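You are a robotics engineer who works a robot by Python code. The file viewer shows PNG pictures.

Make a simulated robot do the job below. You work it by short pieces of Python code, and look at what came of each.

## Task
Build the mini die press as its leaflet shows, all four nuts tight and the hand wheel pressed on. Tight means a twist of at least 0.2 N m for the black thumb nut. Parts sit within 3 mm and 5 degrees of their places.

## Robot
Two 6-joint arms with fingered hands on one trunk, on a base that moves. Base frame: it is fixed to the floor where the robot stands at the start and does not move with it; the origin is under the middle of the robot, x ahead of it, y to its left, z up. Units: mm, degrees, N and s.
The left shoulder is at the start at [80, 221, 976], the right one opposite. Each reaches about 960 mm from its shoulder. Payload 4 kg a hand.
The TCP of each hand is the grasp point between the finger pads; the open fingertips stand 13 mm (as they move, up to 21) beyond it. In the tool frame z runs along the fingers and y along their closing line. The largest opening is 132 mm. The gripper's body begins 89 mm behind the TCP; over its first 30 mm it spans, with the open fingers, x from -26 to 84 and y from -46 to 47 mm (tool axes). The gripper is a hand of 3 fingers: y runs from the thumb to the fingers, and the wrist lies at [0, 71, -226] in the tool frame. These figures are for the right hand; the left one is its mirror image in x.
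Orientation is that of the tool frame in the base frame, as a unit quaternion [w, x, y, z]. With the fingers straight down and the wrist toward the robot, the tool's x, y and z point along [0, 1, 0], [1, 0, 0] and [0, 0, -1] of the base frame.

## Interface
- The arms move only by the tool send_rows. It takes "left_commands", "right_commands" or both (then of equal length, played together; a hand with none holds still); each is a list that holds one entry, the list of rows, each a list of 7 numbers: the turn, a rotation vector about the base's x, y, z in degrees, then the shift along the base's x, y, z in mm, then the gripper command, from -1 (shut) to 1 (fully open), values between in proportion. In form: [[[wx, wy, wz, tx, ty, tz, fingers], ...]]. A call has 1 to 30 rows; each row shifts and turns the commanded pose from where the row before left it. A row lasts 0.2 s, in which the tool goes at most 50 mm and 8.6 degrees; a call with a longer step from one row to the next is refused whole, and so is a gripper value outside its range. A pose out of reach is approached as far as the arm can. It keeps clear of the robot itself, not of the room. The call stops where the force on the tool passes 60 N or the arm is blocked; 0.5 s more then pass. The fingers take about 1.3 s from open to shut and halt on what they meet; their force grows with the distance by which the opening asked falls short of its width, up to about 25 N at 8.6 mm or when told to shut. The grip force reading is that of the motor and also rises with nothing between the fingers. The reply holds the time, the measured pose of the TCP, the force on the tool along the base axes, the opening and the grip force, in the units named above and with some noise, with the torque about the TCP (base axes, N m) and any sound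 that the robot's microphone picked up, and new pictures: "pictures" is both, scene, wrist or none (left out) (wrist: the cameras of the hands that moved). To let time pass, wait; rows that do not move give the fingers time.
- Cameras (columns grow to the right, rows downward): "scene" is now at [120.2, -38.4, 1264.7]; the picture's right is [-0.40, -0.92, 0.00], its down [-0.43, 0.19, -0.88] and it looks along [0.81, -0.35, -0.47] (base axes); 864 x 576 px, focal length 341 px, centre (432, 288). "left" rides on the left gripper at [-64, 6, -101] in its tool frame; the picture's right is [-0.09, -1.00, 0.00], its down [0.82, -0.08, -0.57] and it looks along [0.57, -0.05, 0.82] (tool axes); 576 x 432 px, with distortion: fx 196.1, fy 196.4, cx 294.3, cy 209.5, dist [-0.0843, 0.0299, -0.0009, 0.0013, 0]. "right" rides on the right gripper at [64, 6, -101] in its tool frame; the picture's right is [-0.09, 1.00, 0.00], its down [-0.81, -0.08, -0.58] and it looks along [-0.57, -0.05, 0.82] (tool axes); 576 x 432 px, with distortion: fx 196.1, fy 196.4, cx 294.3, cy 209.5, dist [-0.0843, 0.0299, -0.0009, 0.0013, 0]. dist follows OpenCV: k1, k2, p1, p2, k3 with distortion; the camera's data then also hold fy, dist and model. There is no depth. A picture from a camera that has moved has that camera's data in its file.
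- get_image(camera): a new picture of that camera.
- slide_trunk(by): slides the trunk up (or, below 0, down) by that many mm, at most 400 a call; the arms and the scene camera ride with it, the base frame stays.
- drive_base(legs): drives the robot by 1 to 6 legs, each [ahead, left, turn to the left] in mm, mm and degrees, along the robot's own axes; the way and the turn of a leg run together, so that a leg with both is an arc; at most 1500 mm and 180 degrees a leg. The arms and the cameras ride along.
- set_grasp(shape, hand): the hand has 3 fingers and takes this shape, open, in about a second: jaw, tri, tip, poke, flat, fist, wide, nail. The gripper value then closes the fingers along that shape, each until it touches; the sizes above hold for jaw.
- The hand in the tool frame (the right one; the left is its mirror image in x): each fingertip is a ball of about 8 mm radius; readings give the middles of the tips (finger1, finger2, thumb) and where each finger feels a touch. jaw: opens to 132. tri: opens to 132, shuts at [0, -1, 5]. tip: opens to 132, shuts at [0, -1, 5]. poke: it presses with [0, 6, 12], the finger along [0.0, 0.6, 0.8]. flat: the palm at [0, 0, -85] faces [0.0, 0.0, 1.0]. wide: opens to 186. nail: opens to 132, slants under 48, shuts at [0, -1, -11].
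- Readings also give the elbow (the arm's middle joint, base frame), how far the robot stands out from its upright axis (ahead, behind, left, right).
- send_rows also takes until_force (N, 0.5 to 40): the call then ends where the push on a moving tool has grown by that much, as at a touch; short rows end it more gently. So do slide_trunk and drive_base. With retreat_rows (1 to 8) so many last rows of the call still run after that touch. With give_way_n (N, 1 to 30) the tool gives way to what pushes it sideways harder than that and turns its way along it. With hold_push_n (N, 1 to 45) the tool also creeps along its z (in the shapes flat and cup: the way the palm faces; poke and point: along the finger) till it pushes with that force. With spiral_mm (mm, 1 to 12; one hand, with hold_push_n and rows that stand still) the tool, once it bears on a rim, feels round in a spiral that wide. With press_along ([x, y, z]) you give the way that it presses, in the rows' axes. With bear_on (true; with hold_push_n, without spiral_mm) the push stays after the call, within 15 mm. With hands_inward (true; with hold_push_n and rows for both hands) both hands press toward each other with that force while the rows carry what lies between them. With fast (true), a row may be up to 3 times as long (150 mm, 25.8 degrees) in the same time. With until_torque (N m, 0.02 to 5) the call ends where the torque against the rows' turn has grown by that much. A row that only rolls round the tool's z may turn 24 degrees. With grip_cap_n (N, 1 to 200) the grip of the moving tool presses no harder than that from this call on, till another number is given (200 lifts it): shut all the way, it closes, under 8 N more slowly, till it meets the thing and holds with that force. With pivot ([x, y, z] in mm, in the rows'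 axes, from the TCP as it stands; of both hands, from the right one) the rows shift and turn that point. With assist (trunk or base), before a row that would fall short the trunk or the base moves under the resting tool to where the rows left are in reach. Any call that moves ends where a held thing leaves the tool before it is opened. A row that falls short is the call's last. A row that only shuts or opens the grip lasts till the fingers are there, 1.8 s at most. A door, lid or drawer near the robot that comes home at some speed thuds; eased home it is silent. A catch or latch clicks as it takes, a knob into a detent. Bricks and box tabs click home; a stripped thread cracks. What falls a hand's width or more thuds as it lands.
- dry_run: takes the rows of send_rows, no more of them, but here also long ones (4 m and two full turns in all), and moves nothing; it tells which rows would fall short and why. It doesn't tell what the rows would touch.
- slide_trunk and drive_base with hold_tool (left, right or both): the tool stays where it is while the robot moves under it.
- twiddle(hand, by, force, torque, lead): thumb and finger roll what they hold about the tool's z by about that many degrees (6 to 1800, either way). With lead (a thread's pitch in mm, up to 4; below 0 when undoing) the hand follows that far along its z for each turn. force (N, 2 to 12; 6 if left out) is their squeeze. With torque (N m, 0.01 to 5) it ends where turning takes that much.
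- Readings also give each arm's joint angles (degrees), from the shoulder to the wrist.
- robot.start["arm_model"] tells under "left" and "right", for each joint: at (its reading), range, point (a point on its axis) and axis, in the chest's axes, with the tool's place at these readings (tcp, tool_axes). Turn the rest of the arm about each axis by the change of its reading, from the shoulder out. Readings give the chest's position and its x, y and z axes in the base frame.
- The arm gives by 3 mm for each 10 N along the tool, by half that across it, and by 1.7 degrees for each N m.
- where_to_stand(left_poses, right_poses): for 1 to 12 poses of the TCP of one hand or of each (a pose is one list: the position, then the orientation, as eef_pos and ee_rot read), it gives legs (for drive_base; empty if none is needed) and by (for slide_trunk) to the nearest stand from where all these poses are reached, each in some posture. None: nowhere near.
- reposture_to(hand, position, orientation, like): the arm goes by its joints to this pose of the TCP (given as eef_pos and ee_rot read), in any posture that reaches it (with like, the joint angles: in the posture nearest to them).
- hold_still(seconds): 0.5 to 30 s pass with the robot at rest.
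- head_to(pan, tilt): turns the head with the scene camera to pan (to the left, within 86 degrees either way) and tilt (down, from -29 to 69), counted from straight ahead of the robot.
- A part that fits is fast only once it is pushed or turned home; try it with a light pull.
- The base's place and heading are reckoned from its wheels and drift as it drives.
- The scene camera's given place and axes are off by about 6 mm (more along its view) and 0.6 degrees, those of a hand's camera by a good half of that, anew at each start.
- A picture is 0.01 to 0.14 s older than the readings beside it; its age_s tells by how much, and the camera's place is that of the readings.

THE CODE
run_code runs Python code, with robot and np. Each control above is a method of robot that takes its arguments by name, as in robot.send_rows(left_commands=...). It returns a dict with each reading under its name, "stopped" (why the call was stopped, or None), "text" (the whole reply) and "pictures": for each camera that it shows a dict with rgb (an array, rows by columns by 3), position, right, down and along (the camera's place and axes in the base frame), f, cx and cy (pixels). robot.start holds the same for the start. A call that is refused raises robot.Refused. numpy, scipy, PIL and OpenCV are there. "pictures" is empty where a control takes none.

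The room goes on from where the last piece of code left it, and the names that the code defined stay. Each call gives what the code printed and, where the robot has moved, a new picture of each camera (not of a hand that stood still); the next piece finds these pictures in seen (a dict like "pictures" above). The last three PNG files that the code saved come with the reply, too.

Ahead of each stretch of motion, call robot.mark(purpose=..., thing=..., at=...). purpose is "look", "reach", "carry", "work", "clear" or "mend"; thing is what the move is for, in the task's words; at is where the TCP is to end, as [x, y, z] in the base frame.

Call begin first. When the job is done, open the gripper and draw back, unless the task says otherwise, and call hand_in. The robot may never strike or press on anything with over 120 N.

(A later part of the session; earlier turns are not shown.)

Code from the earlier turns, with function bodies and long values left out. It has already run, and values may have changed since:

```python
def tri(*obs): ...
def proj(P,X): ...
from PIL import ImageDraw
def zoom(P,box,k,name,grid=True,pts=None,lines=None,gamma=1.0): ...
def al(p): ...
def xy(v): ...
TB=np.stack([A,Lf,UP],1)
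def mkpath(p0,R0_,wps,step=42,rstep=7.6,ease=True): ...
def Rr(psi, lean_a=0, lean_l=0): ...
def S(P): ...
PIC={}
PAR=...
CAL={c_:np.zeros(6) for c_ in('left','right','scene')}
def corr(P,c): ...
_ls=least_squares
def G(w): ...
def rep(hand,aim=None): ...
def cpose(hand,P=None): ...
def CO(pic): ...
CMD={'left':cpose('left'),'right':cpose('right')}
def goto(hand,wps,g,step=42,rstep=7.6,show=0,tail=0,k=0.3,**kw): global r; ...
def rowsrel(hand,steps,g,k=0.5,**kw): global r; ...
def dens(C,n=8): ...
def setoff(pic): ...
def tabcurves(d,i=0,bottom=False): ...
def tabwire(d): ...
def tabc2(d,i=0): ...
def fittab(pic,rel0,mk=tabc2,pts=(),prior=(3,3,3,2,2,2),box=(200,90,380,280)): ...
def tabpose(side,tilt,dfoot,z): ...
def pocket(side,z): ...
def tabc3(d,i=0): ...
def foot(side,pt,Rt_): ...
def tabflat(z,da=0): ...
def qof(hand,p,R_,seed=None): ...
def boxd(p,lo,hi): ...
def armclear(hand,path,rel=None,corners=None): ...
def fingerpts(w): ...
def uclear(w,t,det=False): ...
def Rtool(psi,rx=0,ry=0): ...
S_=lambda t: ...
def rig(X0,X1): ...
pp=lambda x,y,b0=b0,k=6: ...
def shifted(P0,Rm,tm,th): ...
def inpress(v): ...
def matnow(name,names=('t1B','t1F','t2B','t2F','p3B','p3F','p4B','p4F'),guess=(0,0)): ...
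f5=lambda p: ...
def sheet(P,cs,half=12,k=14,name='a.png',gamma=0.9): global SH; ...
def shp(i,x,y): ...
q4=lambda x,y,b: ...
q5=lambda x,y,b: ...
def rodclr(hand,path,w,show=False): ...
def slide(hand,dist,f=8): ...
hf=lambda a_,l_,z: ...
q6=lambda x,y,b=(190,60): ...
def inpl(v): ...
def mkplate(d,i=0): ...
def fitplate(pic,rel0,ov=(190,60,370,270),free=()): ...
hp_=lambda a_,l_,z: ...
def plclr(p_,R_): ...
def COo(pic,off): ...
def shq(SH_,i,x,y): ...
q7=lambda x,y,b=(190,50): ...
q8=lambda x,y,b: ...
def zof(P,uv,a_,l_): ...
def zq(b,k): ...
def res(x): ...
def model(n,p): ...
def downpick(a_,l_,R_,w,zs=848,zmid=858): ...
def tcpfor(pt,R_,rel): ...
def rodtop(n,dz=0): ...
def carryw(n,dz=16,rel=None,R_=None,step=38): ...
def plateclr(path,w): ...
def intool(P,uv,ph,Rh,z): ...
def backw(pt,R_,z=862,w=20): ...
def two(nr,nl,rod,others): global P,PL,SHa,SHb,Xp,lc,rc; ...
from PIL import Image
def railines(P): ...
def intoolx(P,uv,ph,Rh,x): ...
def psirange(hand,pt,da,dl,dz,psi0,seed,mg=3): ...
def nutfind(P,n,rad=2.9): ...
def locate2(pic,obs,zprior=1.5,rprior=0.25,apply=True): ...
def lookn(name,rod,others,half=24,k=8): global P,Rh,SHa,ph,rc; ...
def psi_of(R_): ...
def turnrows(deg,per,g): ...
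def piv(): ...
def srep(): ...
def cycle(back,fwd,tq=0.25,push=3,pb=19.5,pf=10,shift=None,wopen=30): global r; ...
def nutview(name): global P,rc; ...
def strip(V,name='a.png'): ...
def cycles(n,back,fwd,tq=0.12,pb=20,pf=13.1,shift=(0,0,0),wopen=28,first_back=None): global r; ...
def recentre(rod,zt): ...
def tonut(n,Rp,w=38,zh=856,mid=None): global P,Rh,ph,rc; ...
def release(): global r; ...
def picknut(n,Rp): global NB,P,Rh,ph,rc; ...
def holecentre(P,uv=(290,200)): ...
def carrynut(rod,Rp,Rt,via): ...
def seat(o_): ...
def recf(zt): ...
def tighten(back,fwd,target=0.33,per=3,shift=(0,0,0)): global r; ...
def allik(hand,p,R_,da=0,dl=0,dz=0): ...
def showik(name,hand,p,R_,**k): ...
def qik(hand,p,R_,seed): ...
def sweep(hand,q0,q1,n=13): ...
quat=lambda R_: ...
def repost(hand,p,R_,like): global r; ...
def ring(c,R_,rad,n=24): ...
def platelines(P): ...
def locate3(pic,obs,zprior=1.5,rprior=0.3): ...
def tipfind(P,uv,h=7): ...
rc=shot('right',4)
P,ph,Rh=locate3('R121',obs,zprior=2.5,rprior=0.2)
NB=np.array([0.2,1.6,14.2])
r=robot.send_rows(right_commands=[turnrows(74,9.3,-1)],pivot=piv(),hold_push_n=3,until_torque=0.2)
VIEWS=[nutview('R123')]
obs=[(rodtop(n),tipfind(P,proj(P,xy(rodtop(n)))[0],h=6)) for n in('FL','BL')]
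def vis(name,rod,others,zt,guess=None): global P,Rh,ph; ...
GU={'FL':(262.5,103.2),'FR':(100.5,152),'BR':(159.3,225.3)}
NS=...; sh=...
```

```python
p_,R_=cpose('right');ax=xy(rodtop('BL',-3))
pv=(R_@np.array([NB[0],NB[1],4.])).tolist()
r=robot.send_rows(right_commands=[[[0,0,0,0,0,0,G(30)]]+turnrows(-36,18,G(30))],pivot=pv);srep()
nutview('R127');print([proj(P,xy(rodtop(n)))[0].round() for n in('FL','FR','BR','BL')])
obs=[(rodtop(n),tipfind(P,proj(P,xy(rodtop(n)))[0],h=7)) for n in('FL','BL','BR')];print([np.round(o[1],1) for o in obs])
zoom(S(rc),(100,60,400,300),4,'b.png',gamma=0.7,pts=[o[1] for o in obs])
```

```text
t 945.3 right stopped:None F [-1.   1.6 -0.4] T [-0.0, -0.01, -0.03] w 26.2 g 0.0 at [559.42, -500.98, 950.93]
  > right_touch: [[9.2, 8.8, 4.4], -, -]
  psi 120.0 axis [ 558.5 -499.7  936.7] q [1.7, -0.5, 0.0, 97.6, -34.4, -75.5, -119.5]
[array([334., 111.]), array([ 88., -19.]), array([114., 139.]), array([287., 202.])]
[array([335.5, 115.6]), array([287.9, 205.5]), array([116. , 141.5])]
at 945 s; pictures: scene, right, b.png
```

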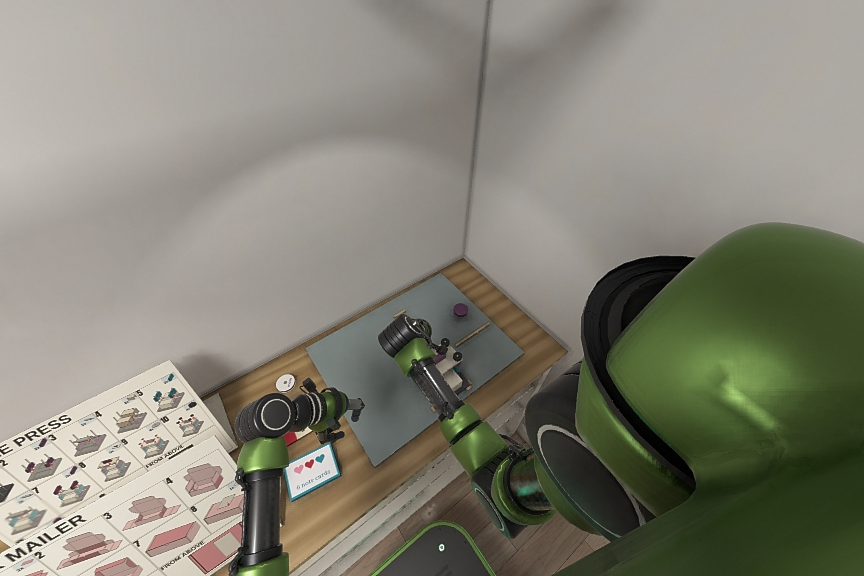

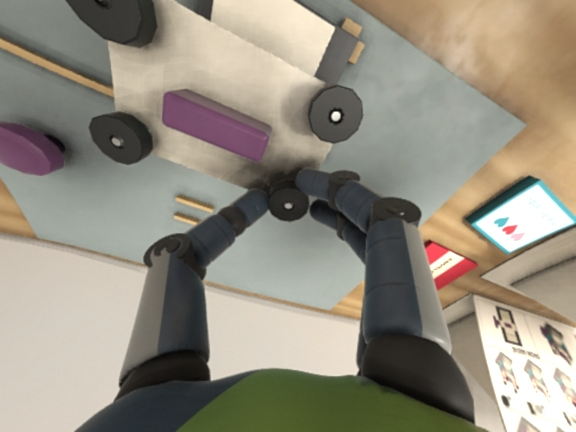

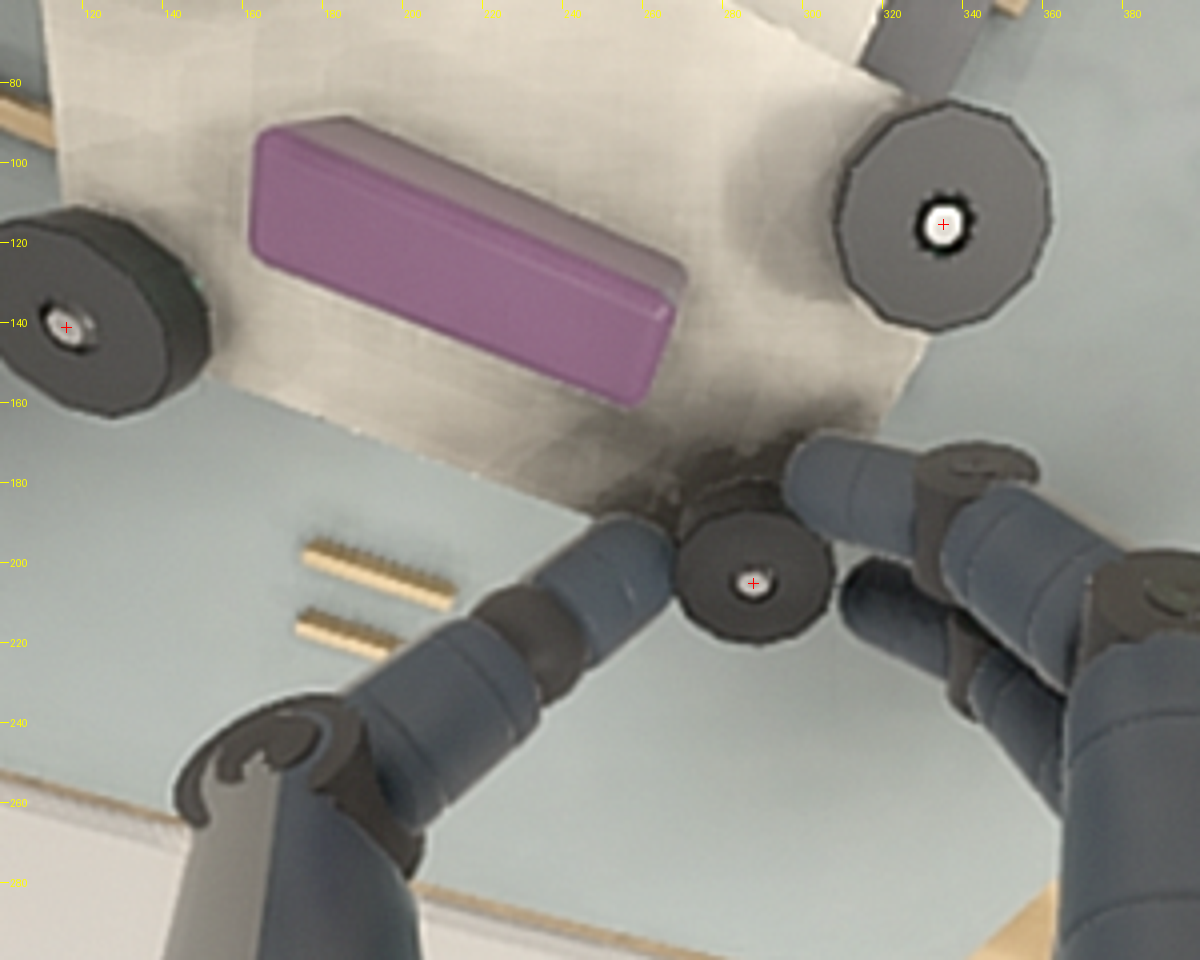

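```python
P,ph,Rh=locate3('R127',obs,zprior=2,rprior=0.3);q=Rh.T@(xy(rodtop('BL'))-ph);print(al(ph),q,r['right_fingertips']);print(al(Rh@np.r_[q[:2]-NB[:2],0]))
```

```text
locate3 R127 d [-1.44, -1.39, -0.53] rot [-0.07, -0.03, 0.35] OFF [0.41, -0.93, -1.23] res [-0.0, -0.0, 0.1, -0.0, -0.0, 0.1]
[ 558.  -502.4  950.4] [-0.8  0.5 -2.3] [[11.8, 14.2, 4.3], [-11.0, 22.0, 5.0], [0.0, -19.5, 3.4]]
[ 1.5 -0.4  0. ]
at 945 s; pictures: none, as the robot has not moved
```

```python
CMD['right']=cpose('right')
rowsrel('right',[(0.8,-0.2,1.0),(0.7,-0.2,0.8),(0,0,0)],G(32),k=1);print(r['right_fingertips'])
r=robot.send_rows(right_commands=[[[0,0,0,0,0,0,-1]]*3],grip_cap_n=25);srep();print(r['right_fingertips'])
VIEWS.append(nutview('R128'));strip(VIEWS[-2:])
```

```text
t 946.2 right stopped:None F [ 0.5  0.6 -0.5] T [0.01, -0.01, 0.0] w 31.9 g 0.1 at [560.29, -504.72, 950.99] err [0.81, -1.95, -1.21] rot [0.03, -0.07, -0.1]
[[11.7, 24.8, 5.5], [-12.6, 23.2, 4.3], [-0.3, -25.4, 4.1]]
t 948.3 right stopped:None F [ 0.7 -0.7 -0.5] T [0.05, 0.04, -0.08] w 18.3 g 25.2 at [559.5, -505.21, 950.85]
  > right_touch: [[8.1, 11.8, 4.2], [-6.9, 13.9, 5.2], [-1.1, -9.7, 3.2]]
  psi 119.8 axis [ 558.6 -503.9  936.6] q [1.9, -0.1, 0.0, 97.4, -34.2, -75.6, -119.7]
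[[12.7, 16.1, 4.1], [-12.0, 17.4, 4.4], [-0.2, -15.2, 3.6]]
at 948 s; pictures: scene, right, a.png
```

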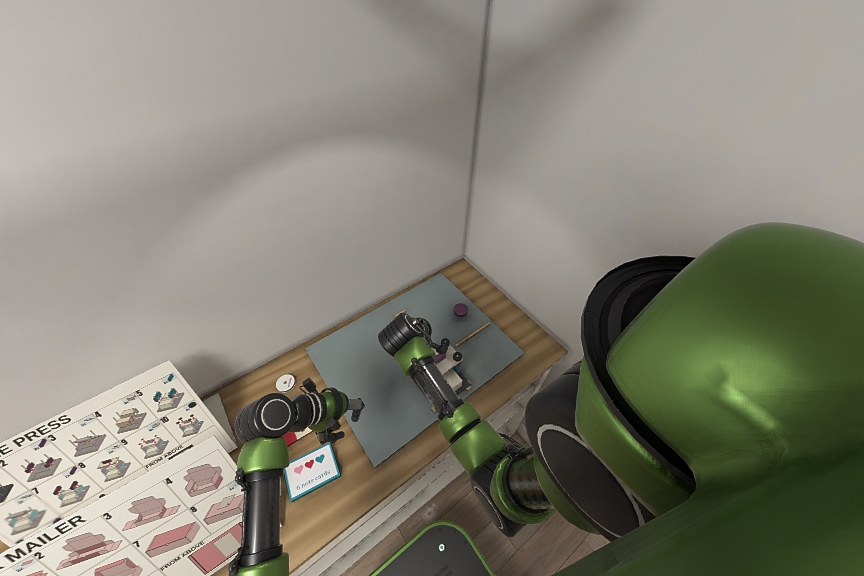

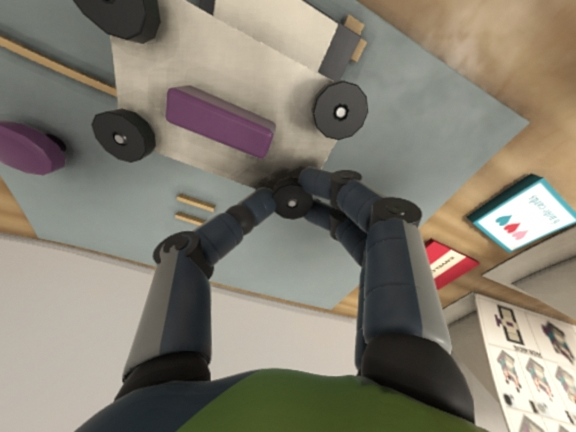

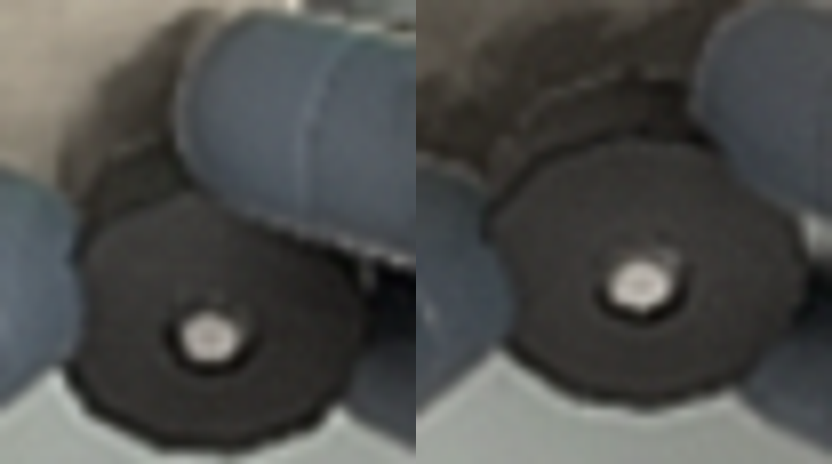

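```python
r=robot.send_rows(right_commands=[turnrows(15,2.5,-1)],pivot=piv(),until_torque=0.47);srep()
VIEWS.append(nutview('R129'));strip(VIEWS[-2:])
```

```text
t 949.9 right stopped:None F [-1.8 -0.8 -3.2] T [0.04, -0.04, 0.29] w 17.5 g 25.0 at [557.75, -505.2, 950.08]
  > right_touch: [[7.6, 12.6, 3.4], [-8.3, 12.9, 5.1], [-0.5, -9.2, 3.5]]
  psi 105.5 axis [ 557.3 -503.7  935.9] q [0.8, 2.1, 0.0, 95.0, -38.2, -84.4, -107.0]
at 950 s; pictures: scene, right, a.png
```

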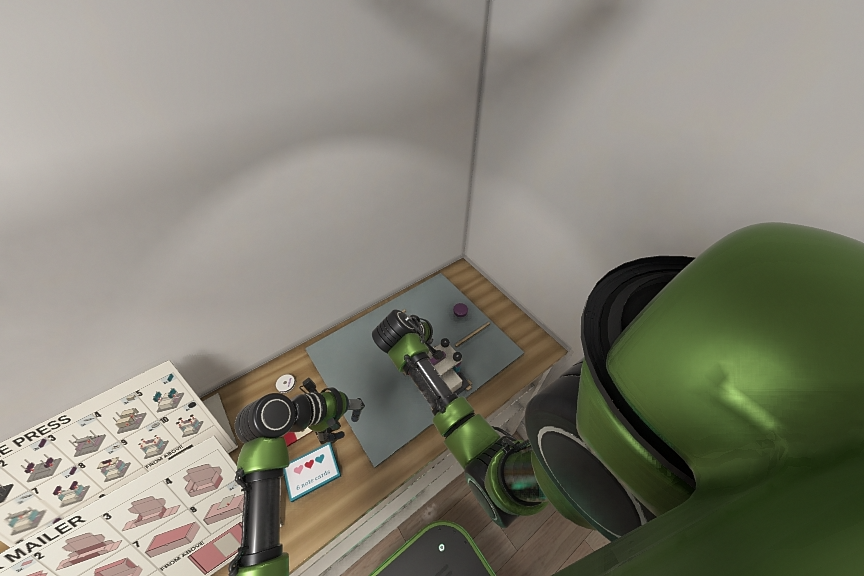

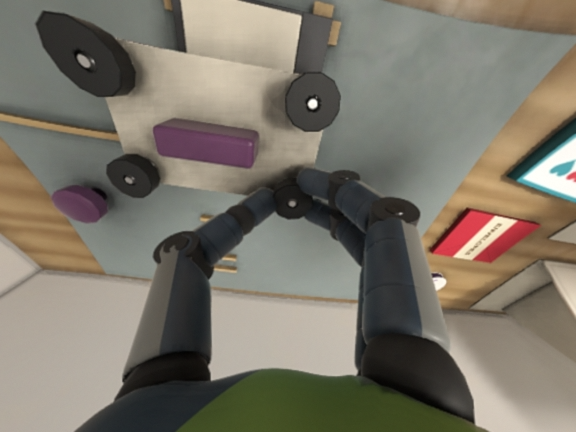

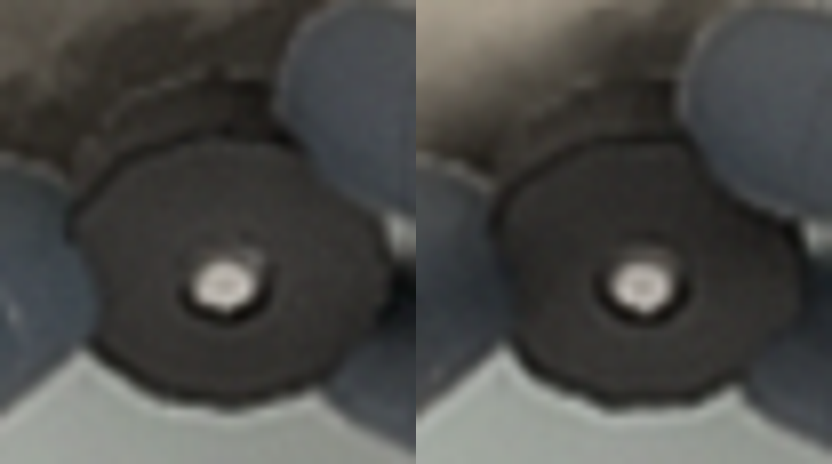

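```python
r=robot.send_rows(right_commands=[turnrows(4.5,2.3,-1)],pivot=piv(),until_torque=0.2);srep()
VIEWS.append(nutview('R130'));strip(VIEWS[-3:])
```

```text
t 950.7 right stopped:None F [-3.7 -2.2 -1.8] T [-0.02, -0.0, 0.33] w 17.5 g 25.2 at [558.62, -505.09, 950.0]
  > right_touch: [[8.2, 11.3, 3.6], [-7.4, 13.2, 5.6], [1.0, -8.6, 3.5]]
  psi 101.2 axis [ 558.2 -503.5  935.8] q [0.7, 2.9, 0.0, 94.1, -38.9, -87.2, -103.6]
at 951 s; pictures: scene, right, a.png
```

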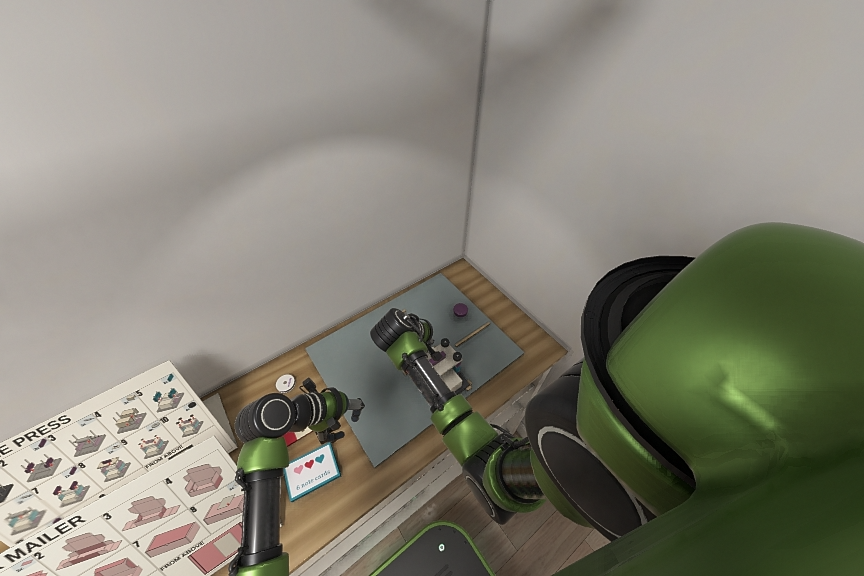

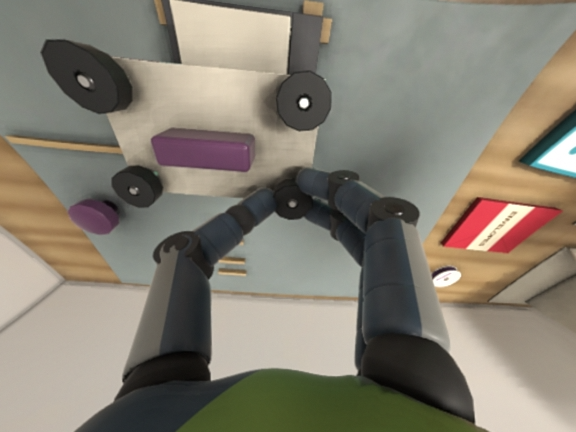

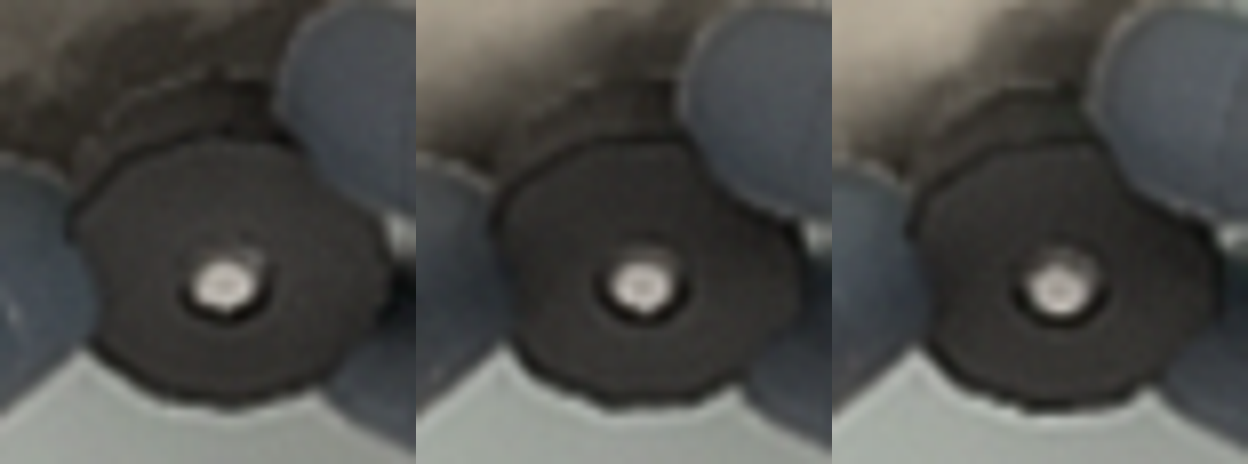

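```python
def tiles(L,name,k=6):
    ims=[]
    for pic,c,h in L:
        Q=S(PIC[pic][0]);u,v=[int(round(x)) for x in c];b=(u-h,v-h,u+h,v+h)
        kk=int(480/(2*h));ims.append((Image.fromarray((255*(Q['rgb']/255.)**0.7).astype(np.uint8)).crop(b).resize((2*h*kk,2*h*kk),Image.BICUBIC),b,kk))
    nc=min(3,len(ims));out=Image.new('RGB',(480*nc,480*((len(ims)+nc-1)//nc)));global SH;SH=[]
    for i,(im,b,kk) in enumerate(ims): out.paste(im,(480*(i%nc),480*(i//nc)));SH.append((b,480*(i%nc),480*(i//nc),kk))
    out.save(name)
WC=xy([677,-757,852])
L=[(n,proj(CO(n),WC)[0],h) for n,h in(('R110',30),('R119',30),('R111',40),('R58',60),('R80',48),('R109',24))]
tiles(L,'a.png');SHw=list(SH);print([(l[0],l[1].round()) for l in L])
```

```text
[('R110', array([266., 336.])), ('R119', array([260., 312.])), ('R111', array([ 98., 148.])), ('R58', array([151., 221.])), ('R80', array([244., 275.])), ('R109', array([272., 287.]))]
at 951 s; pictures: a.png
```

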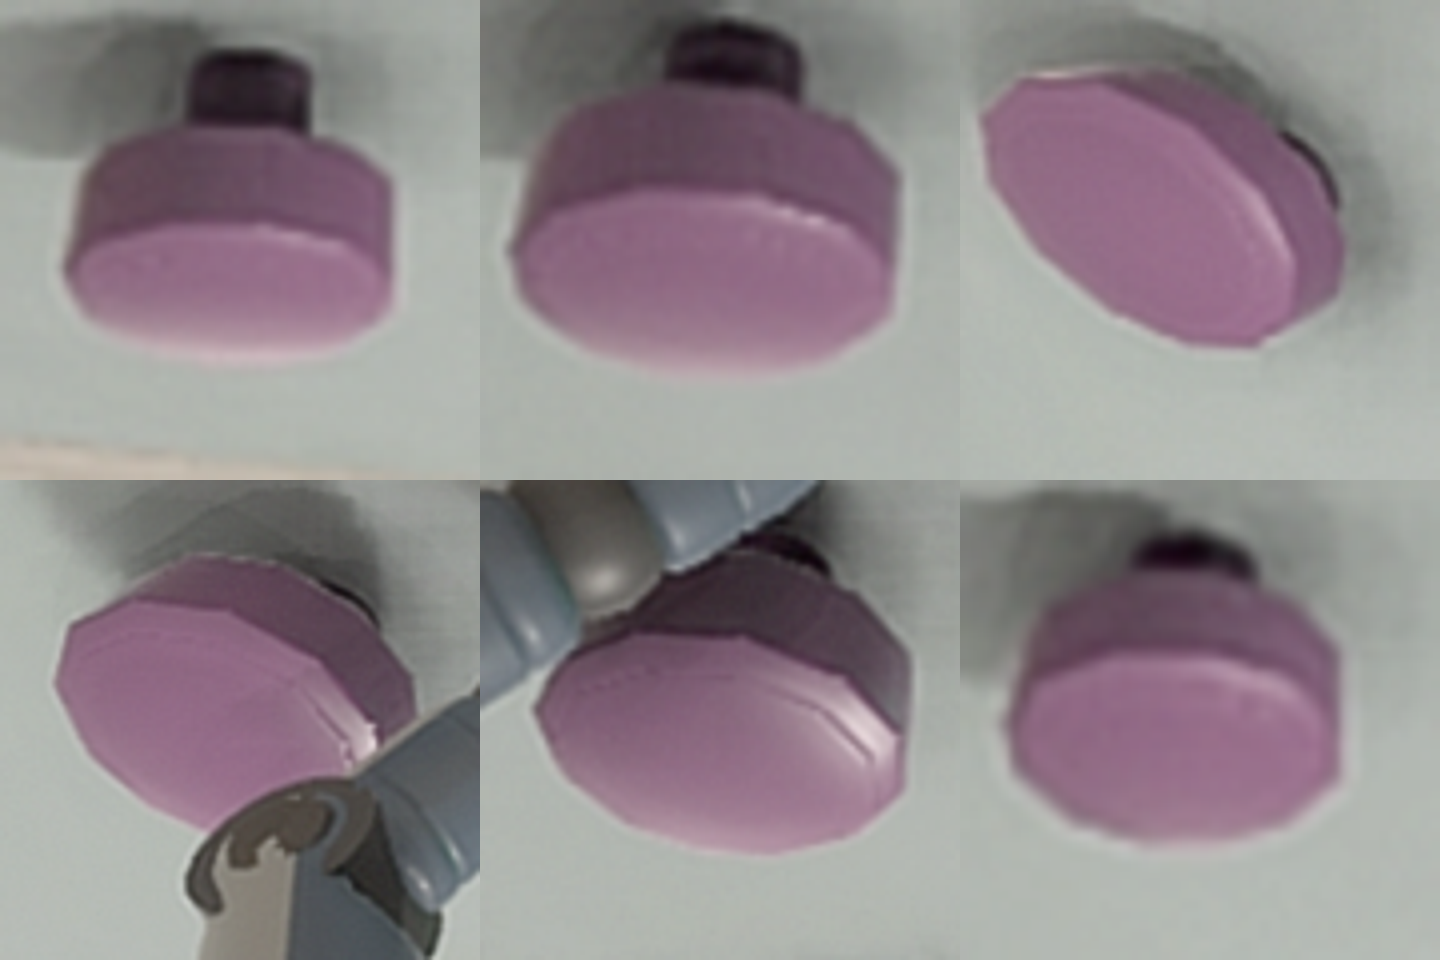

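```python
def COf(pic,off):
    P0_,hand=PIC[pic];Pc=corr(P0_,CAL[hand]);Pc['position']=Pc['position']+xy(off);return Pc
OFFS={'R110':[2.49,0.06,0.45],'R119':[3.29,0.9,-1.93],'R111':[0.78,0.39,-0.88],'R58':[1.47,1.68,0.05],'R80':[2.9,1.47,-0.35],'R109':[2.09,2.15,0.05]}
OB={0:('R110',[(65,270),(110,238),(185,222),(280,225),(350,243),(396,285),(230,362),(320,352),(130,345)],[(90,175),(135,135),(190,125),(330,140),(392,180)],[(250,47),(205,58),(298,60)]),
1:('R119',[(510,255),(555,210),(650,188),(760,190),(850,220),(895,310),(820,366),(700,380),(590,350),(525,305)],[(535,160),(580,110),(660,85),(850,117),(900,175)],[(735,18),(680,35),(790,38)]),
3:('R58',[(55,683),(72,622),(135,600),(232,608),(320,658),(90,752),(150,805)],[(190,553),(280,560),(413,685)],[(345,588),(372,612)]),
4:('R80',[(535,712),(562,667),(640,632),(745,637),(840,675),(903,740),(903,790),(850,838),(770,853),(660,835),(575,785)],[(775,562),(865,598),(912,665)],[(800,540),(826,562)])}
def poly(c,R_,rad,ph0,n=12): return np.array([c+R_@[rad*np.cos(t),rad*np.sin(t),0] for t in np.radians(ph0+np.arange(n+1)*360/n)])
def dpoly(uv,Q):
    d=[]
    for a_,b_ in zip(Q[:-1],Q[1:]):
        t=np.clip((uv-a_)@(b_-a_)/((b_-a_)@(b_-a_)),0,1);d.append(np.linalg.norm(a_+t*(b_-a_)-uv))
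    return min(d)
def wres(x):
    out=[]
    for j,(i,(pic,T_,B_,H_)) in enumerate(OB.items()):
        Pc=COf(pic,np.array(OFFS[pic])+x[7+3*j:10+3*j])
        for pts,z,rad,n in((T_,x[3],x[2],12),(B_,x[4],x[2],12),(H_,830,x[6],36)):
            Q=proj(Pc,poly(xy([x[0],x[1],z]),TB,rad,x[5],n));out+=[dpoly(shq(SHw,i,*p),Q)/0.4 for p in pts]
    return np.r_[out,x[7:]/1.0]
best=min((_ls(wres,np.r_[677,-757,25,865,848,p0,9.5,np.zeros(12)]) for p0 in(0,10,20)),key=lambda s:s.cost);xw=best.x;print(xw.round(2),best.cost)
```

```text
[ 673.3 -758.4   26.4  862.7  849.1   11.9   10.6    0.8    0.3   -0.6    1.    -0.2    1.4    0.6    0.     0.4   -2.3   -0.2    1.4] 45.934812672485876
at 951 s; pictures: none, as the robot has not moved
```

```python
im=Image.open('a.png').convert('RGB') if False else None
tiles(L,'a.png');im=Image.open('a.png');d=ImageDraw.Draw(im)
for j,(i,(pic,*_)) in enumerate(OB.items()):
    Pc=COf(pic,np.array(OFFS[pic])+xw[7+3*j:10+3*j]);b,x0,y0,k=SHw[i]
    for z,rad,n in((xw[3],xw[2],12),(xw[4],xw[2],12),(830,xw[6],36)):
        Q=proj(Pc,poly(xy([xw[0],xw[1],z]),TB,rad,xw[5],n));d.line([c for u,v in Q for c in(x0+(u-b[0]+.5)*k,y0+(v-b[1]+.5)*k)],fill=(0,255,0))
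im.save('a.png')
AX=xy([531.9,-634,868])
L2=[(n,proj(CO(n),AX)[0],h) for n,h in(('R57',30),('R66',30),('R119',40),('R113',30),('R74',30),('R111',30))]
tiles(L2,'b.png');SHx=list(SH);print([(l[0],l[1].round()) for l in L2])
print([k for k in PIC if k[0] not in 'RL'],[k for k in PAR])
```

```text
[('R57', array([236., 275.])), ('R66', array([230., 262.])), ('R119', array([460., 269.])), ('R113', array([257., 179.])), ('R74', array([266., 114.])), ('R111', array([251., 143.]))]
['P8', 'P9', 'P10', 'P11', 'P12', 'P13', 'P14', 'P15'] ['ca', 'cl', 'yaw', 'zb', 'hl', 'hw', 'pi', 'po', 'pw', 'ra', 'rl', 'zr', 'zp', 'zt', 'zm', 'zpl', 'zn', 'p1a', 'p1l', 'p1y', 'p2a', 'p2l', 'p2y', 't1a', 't1l', 't1y', 'p3a', 'p3l', 'p3y', 'p4a', 'p4l', 'p4y', 't2a', 't2l', 't2y', 'pla', 'pll', 'ply', 'matLF_a', 'matLF_l', 'n1_a', 'n1_l', 'n2_a', 'n2_l', 'n3_a', 'n3_l', 'n4_a', 'n4_l', 'w1_a', 'w1_l', 'w1_z', 'w2_a', 'w2_l', 'w2_z', 'w3_a', 'w3_l', 'w3_z', 'matRF_a', 'matRF_l', 'T1a', 'T1l', 'T1y', 'T2a', 'T2l', 'T2y', 'Tha', 'Thl', 'Tz', 'k0_a', 'k0_l', 'k0_z', 'k1_a', 'k1_l', 'k1_z', 'k2_a', 'k2_l', 'k2_z', 'k3_a', 'k3_l', 'k3_z', 'k4_a', 'k4_l', 'k4_z', 'k5_a', 'k5_l', 'k5_z', 'w4_a', 'w4_l', 'w4_z', 'n1_z', 'n2_z', 'n4_z', 'rb_a', 'rb_l', 'rb_z', 'rf_a', 'rf_l', 'rf_z', 'n3_z']
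at 951 s; pictures: a.png, b.png
```

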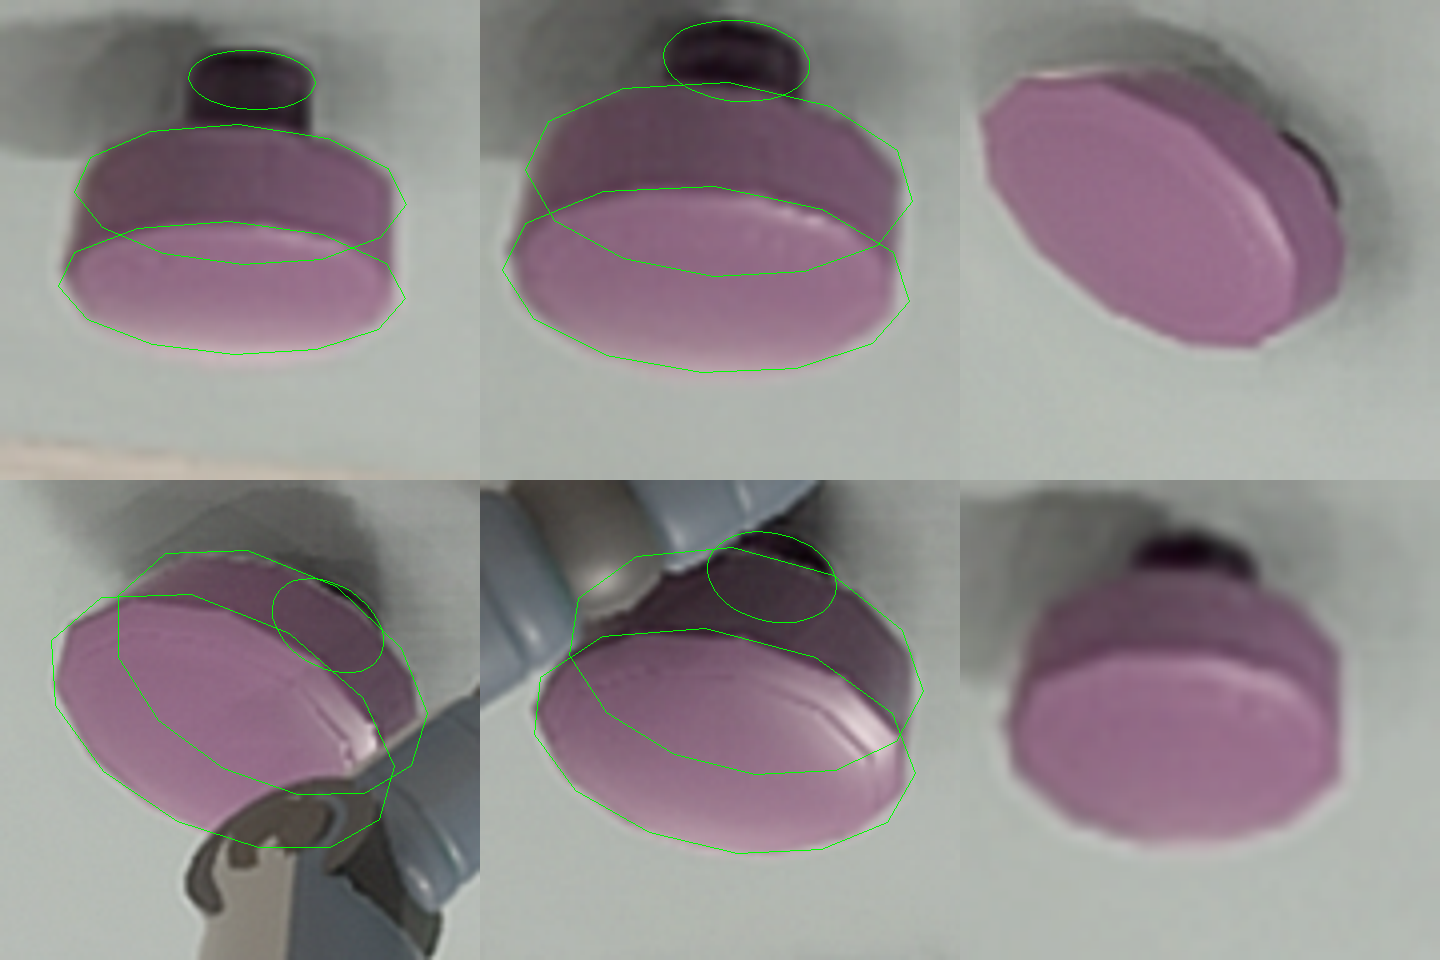

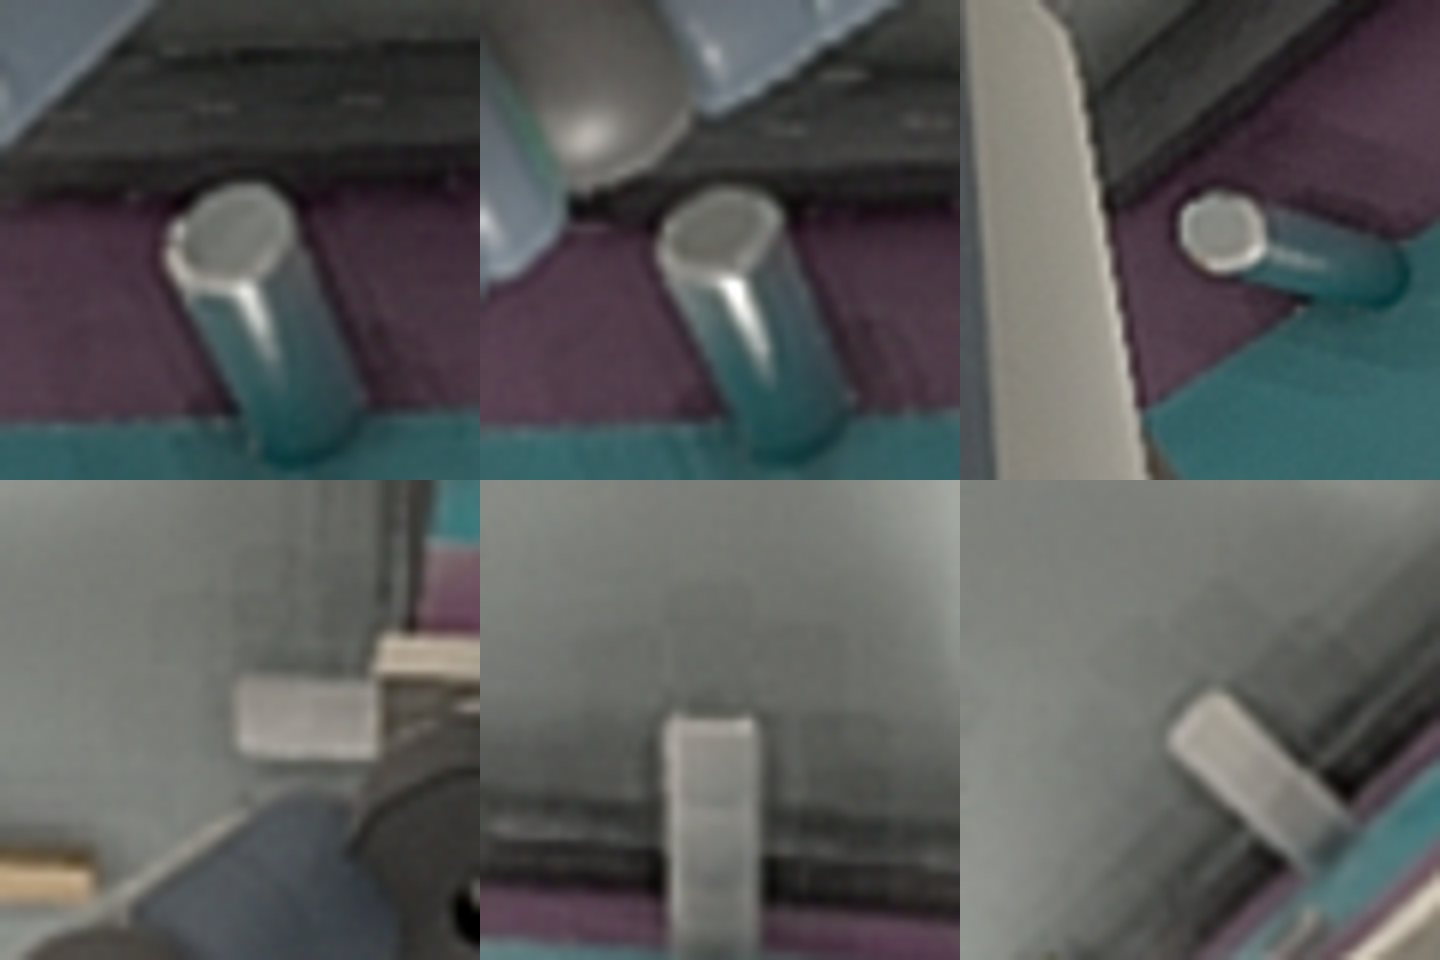

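```python
VT={3:[(55,683),(72,622),(135,600),(232,608),(320,658)],4:[(535,712),(562,667),(640,632),(745,637),(840,675),(903,740),(903,790),(850,838),(770,853)]}
VB={3:[(190,553),(280,560),(413,685)],4:[(865,598),(912,665)]}
def wres2(x):
    out=list(wres(x))
    for j,(i,(pic,*_)) in enumerate(OB.items()):
        if i in VT:
            Pc=COf(pic,np.array(OFFS[pic])+x[7+3*j:10+3*j])
            for V,z in((VT[i],x[3]),(VB[i],x[4])):
                Q=proj(Pc,poly(xy([x[0],x[1],z]),TB,x[2],x[5]));out+=[np.linalg.norm(Q-shq(SHw,i,*p),axis=1).min()/0.6 for p in V]
    return np.array(out)
s_=_ls(wres2,np.r_[673.3,-758.4,25.3,863,849,27,10.3,np.zeros(12)],loss='soft_l1');xw=s_.x;print(xw.round(2),s_.cost)
OFFS.update({'R57':[0.72,1.46,0.72],'R66':[2.1,1.25,0.5],'R113':[3.74,-0.96,-2.54],'R74':[-0.3,0.12,-0.73]})
ob=[(COf(n,OFFS[n]),*shq(SHx,i,*p)) for i,(n,p) in enumerate((('R57',(230,236)),('R66',(720,233)),('R119',(1222,232)),('R113',(237,717)),('R74',(711,716)),('R111',(1193,712))))]
X,e=tri(*ob);print(al(X),e,inpress(al(X)))
X2,e=tri(*[(COf(n,OFFS[n]),*shq(SHx,i,*p)) for i,(n,p) in enumerate((('R57',(308,420)),('R66',(800,418)),('R119',(1372,275))))]);print(al(X2),e)
print({k:round(PAR[k],1) for k in('zb','hl','hw','pi','po','pw','zr','zp','zt','zm','zpl','zn')})
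```

```text
[ 672.8 -758.4   25.8  862.6  849.    30.3   10.7    0.3    0.1   -0.4    0.9   -0.1    1.    -0.    -0.1    0.4   -2.8    0.1    0.9] 57.97616907928156
[ 532.1 -634.2  870. ] [0.7, 1.2, 1.2, 0.3, 0.1, 0.8] [  0.1 -83.6 870. ]
[ 532.8 -605.9  869.3] [0.6, 1.1, 1.3]
{'zb': 843.3, 'hl': 78.2, 'hw': 62.2, 'pi': 17.7, 'po': 69.9, 'pw': 38.0, 'zr': 952.7, 'zp': 855.2, 'zt': 863.1, 'zm': 830.7, 'zpl': 836.5, 'zn': 843.3}
at 951 s; pictures: none, as the robot has not moved
```

```python
robot.mark(purpose='clear',thing='thumb nut',at=(cpose('right')[0]+[0,0,22]).tolist())
r=robot.send_rows(right_commands=[[[0,0,0,0,0,0,G(32)]]],grip_cap_n=25);rep('right');print(r['right_fingertips'])
CMD['right']=cpose('right');p0_,R0_=CMD['right'];a0=al(p0_);Rb=Rr(82)
tg=tcpfor(rodtop('BR',14),Rb,np.array([0.2,1.6,0]));b=al(tg[0])
wps=[(xy(a0+[0,0,22]),R0_),(xy([559,-550,978]),Rr(91)),(xy(b+[0,5,8]),Rb),tg]
path=mkpath(p0_,R0_,wps,12);rodclr('right',path,32);plateclr(path,32)
robot.mark(purpose='reach',thing='thumb nut',at=(tg[0]-[0,0,14]).tolist())
goto('right',wps,G(34),step=26,k=0.7,show=2)
nutview('R131');print([proj(P,xy(rodtop(n)))[0].round() for n in('FL','FR','BR','BL')])
obs=[(rodtop(n),tipfind(P,proj(P,xy(rodtop(n)))[0],h=7)) for n in('FL','FR','BR')];print([np.round(o[1],1) for o in obs])
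zoom(S(rc),(200,20,480,260),4,'b.png',gamma=0.7,pts=[o[1] for o in obs])
```

```text
t 953.5 right stopped:None F [-0.4  0.   0.8] T [0.01, 0.02, 0.0] w 31.4 g 0.1 at [559.36, -505.44, 949.95]
[[12.1, 23.3, 5.8], [-12.0, 24.0, 4.9], [0.1, -25.4, 4.1]]
rod clearance [10, 12, 13, 10, 11, 18, 17, 11, 9, 12, 16, 15]
press clearance [7, 16, 18, 18, 14, 10, 10, 10, 10, 9, 7, 4]
0 tcp [ 558. -506.  963.] q [   1.    3.   96.  -39.  -89. -104.] elb [ 199. -429. 1175.] wr [ 542. -437. 1189.] e0
2 tcp [ 559. -543.  978.] q [   6.    5.   95.  -40.  -93. -103.] elb [ 215. -436. 1178.] wr [ 556. -472. 1204.] e0
4 tcp [ 559. -593.  975.] q [  12.    9.   91.  -40.  -94. -100.] elb [ 233. -449. 1183.] wr [ 568. -523. 1201.] e0
5 tcp [ 559. -601.  967.] q [ 13.   9.  89. -40. -93. -99.] elb [ 235. -451. 1183.] wr [ 569. -531. 1192.] e0
rows 6 min margin 21 max joint step 3
t 955.7 right stopped:None F [-0.4  0.3 -0.5] T [-0.02, 0.02, 0.01] w 33.5 g 0.1 at [560.36, -599.56, 969.72] err [0.92, 1.16, 2.98] rot [0.05, -0.14, 0.12]
[array([454.,  46.]), array([261.,  99.]), array([288., 187.]), array([435., 156.])]
[array([456.6,  40.9]), array([259.8,  94. ]), array([286.5, 184.8])]
at 956 s; pictures: scene, right, b.png
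```

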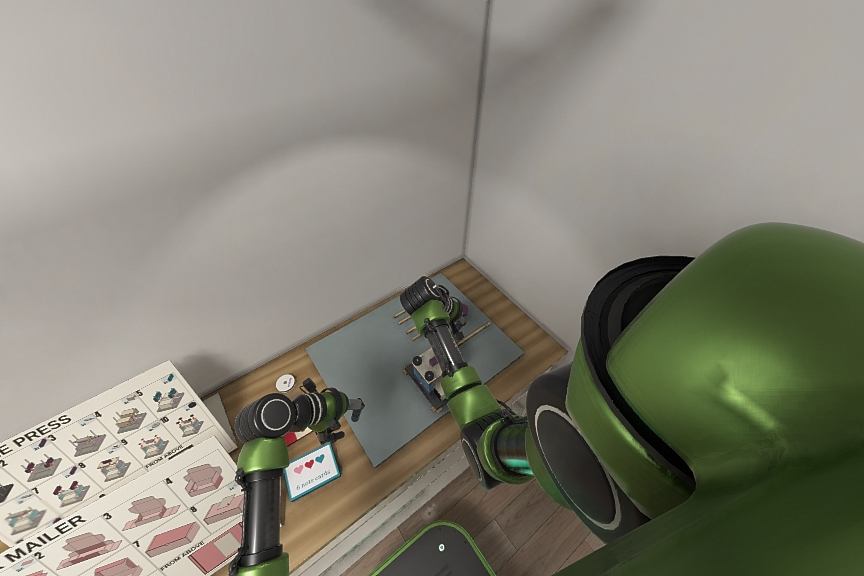

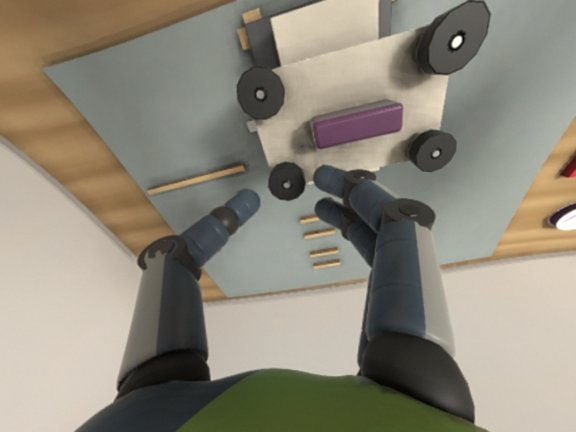

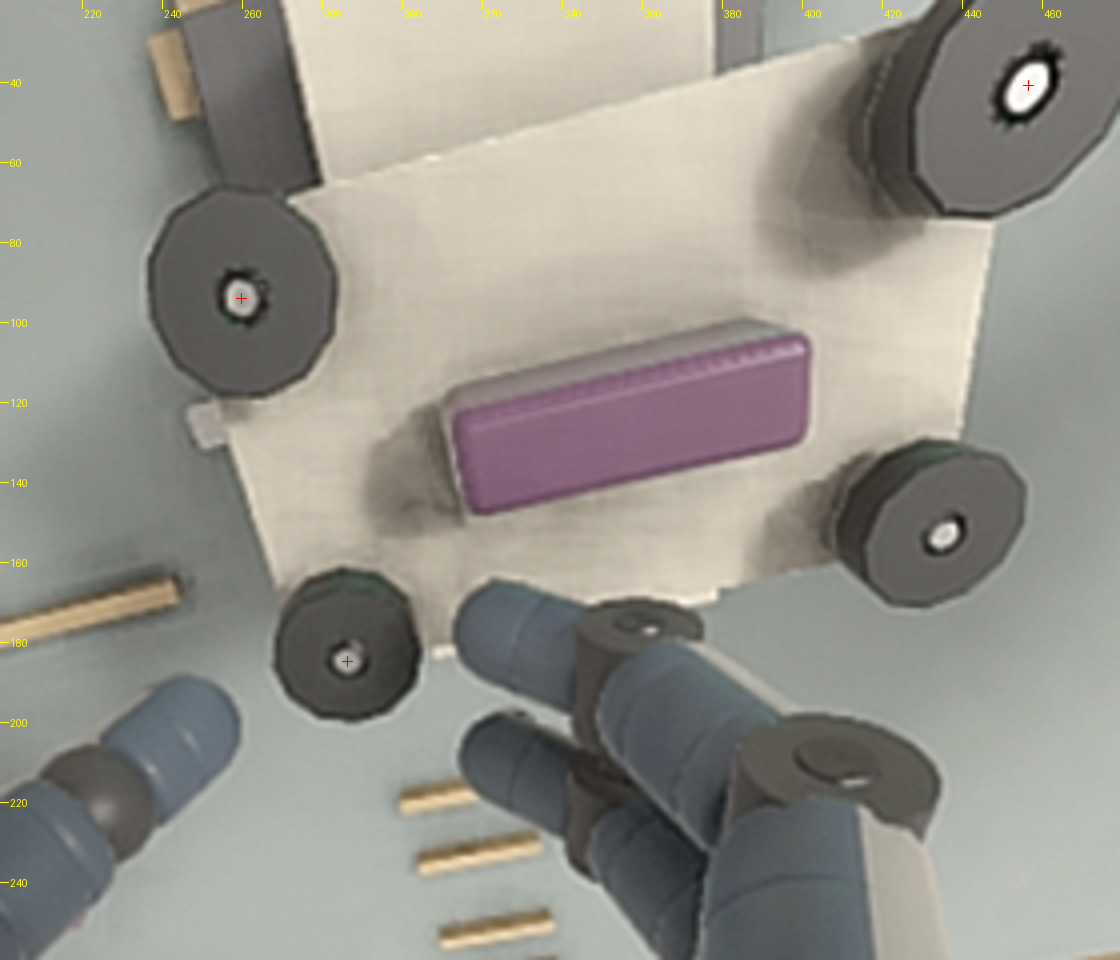

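```python
P,ph,Rh=locate3('R131',obs,zprior=2,rprior=0.3);q=Rh.T@(xy(rodtop('BR'))-ph);print(al(ph),q)
d=al(Rh@np.r_[q[:2]-NB[:2],0]);dz=952.4-ph[2];print(d,dz);CMD['right']=cpose('right')
rowsrel('right',[(d[0]*.6,d[1]*.6,dz*.3),(d[0]*.4,d[1]*.4,dz*.35),(0,0,dz*.22),(0,0,dz*.13)],G(32),until_force=4,k=1)
robot.mark(purpose='work',thing='thumb nut',at=cpose('right')[0].tolist())
r=robot.send_rows(right_commands=[[[0,0,0,0,0,0,-1]]*3],grip_cap_n=25);srep()
VIEWS.append(nutview('R132'))
r=robot.send_rows(right_commands=[turnrows(15,2.5,-1)],pivot=piv(),until_torque=0.45);srep()
VIEWS.append(nutview('R133'));strip(VIEWS[-2:])
```

```text
locate3 R131 d [2.52, 0.39, -0.71] rot [-0.07, -0.04, 0.37] OFF [2.93, -0.55, -1.94] res [-0.0, -0.1, -0.0, 0.0, 0.1, 0.0]
[ 562.9 -599.2  969. ] [ 3.4 -0.4 16.3]
[-3.5 -1.5 -0. ] -16.602087842802348
t 957.2 right stopped:None F [ 0.3 -0.1  0.3] T [-0.01, 0.01, -0.01] w 32.0 g 0.1 at [559.89, -599.66, 949.19] err [0.49, 1.05, -3.21] rot [0.04, 0.09, -0.27]
t 958.9 right stopped:None F [-1.1  0.6 -0.2] T [0.08, -0.01, -0.03] w 18.7 g 24.8 at [559.2, -601.3, 948.77]
  > right_touch: [[8.1, 9.6, 4.6], [-10.3, 10.0, 4.9], [-1.9, -12.0, 3.1]]
  psi 81.5 axis [ 559.2 -599.6  934.6] q [13.3, 8.5, 0.0, 87.2, -39.6, -90.9, -97.6]
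t 960.4 right stopped:None F [-1.9  1.5 -0.2] T [0.05, 0.0, 0.12] w 18.4 g 25.3 at [557.79, -599.67, 948.95]
  > right_touch: [[7.4, 9.1, 4.0], [-8.2, 11.9, 5.8], [-1.6, -10.6, 3.2]]
  psi 67.4 axis [ 558.2 -598.1  934.8] q [13.2, 11.3, 0.0, 83.5, -40.1, -99.5, -86.3]
at 960 s; pictures: scene, right, a.png
```

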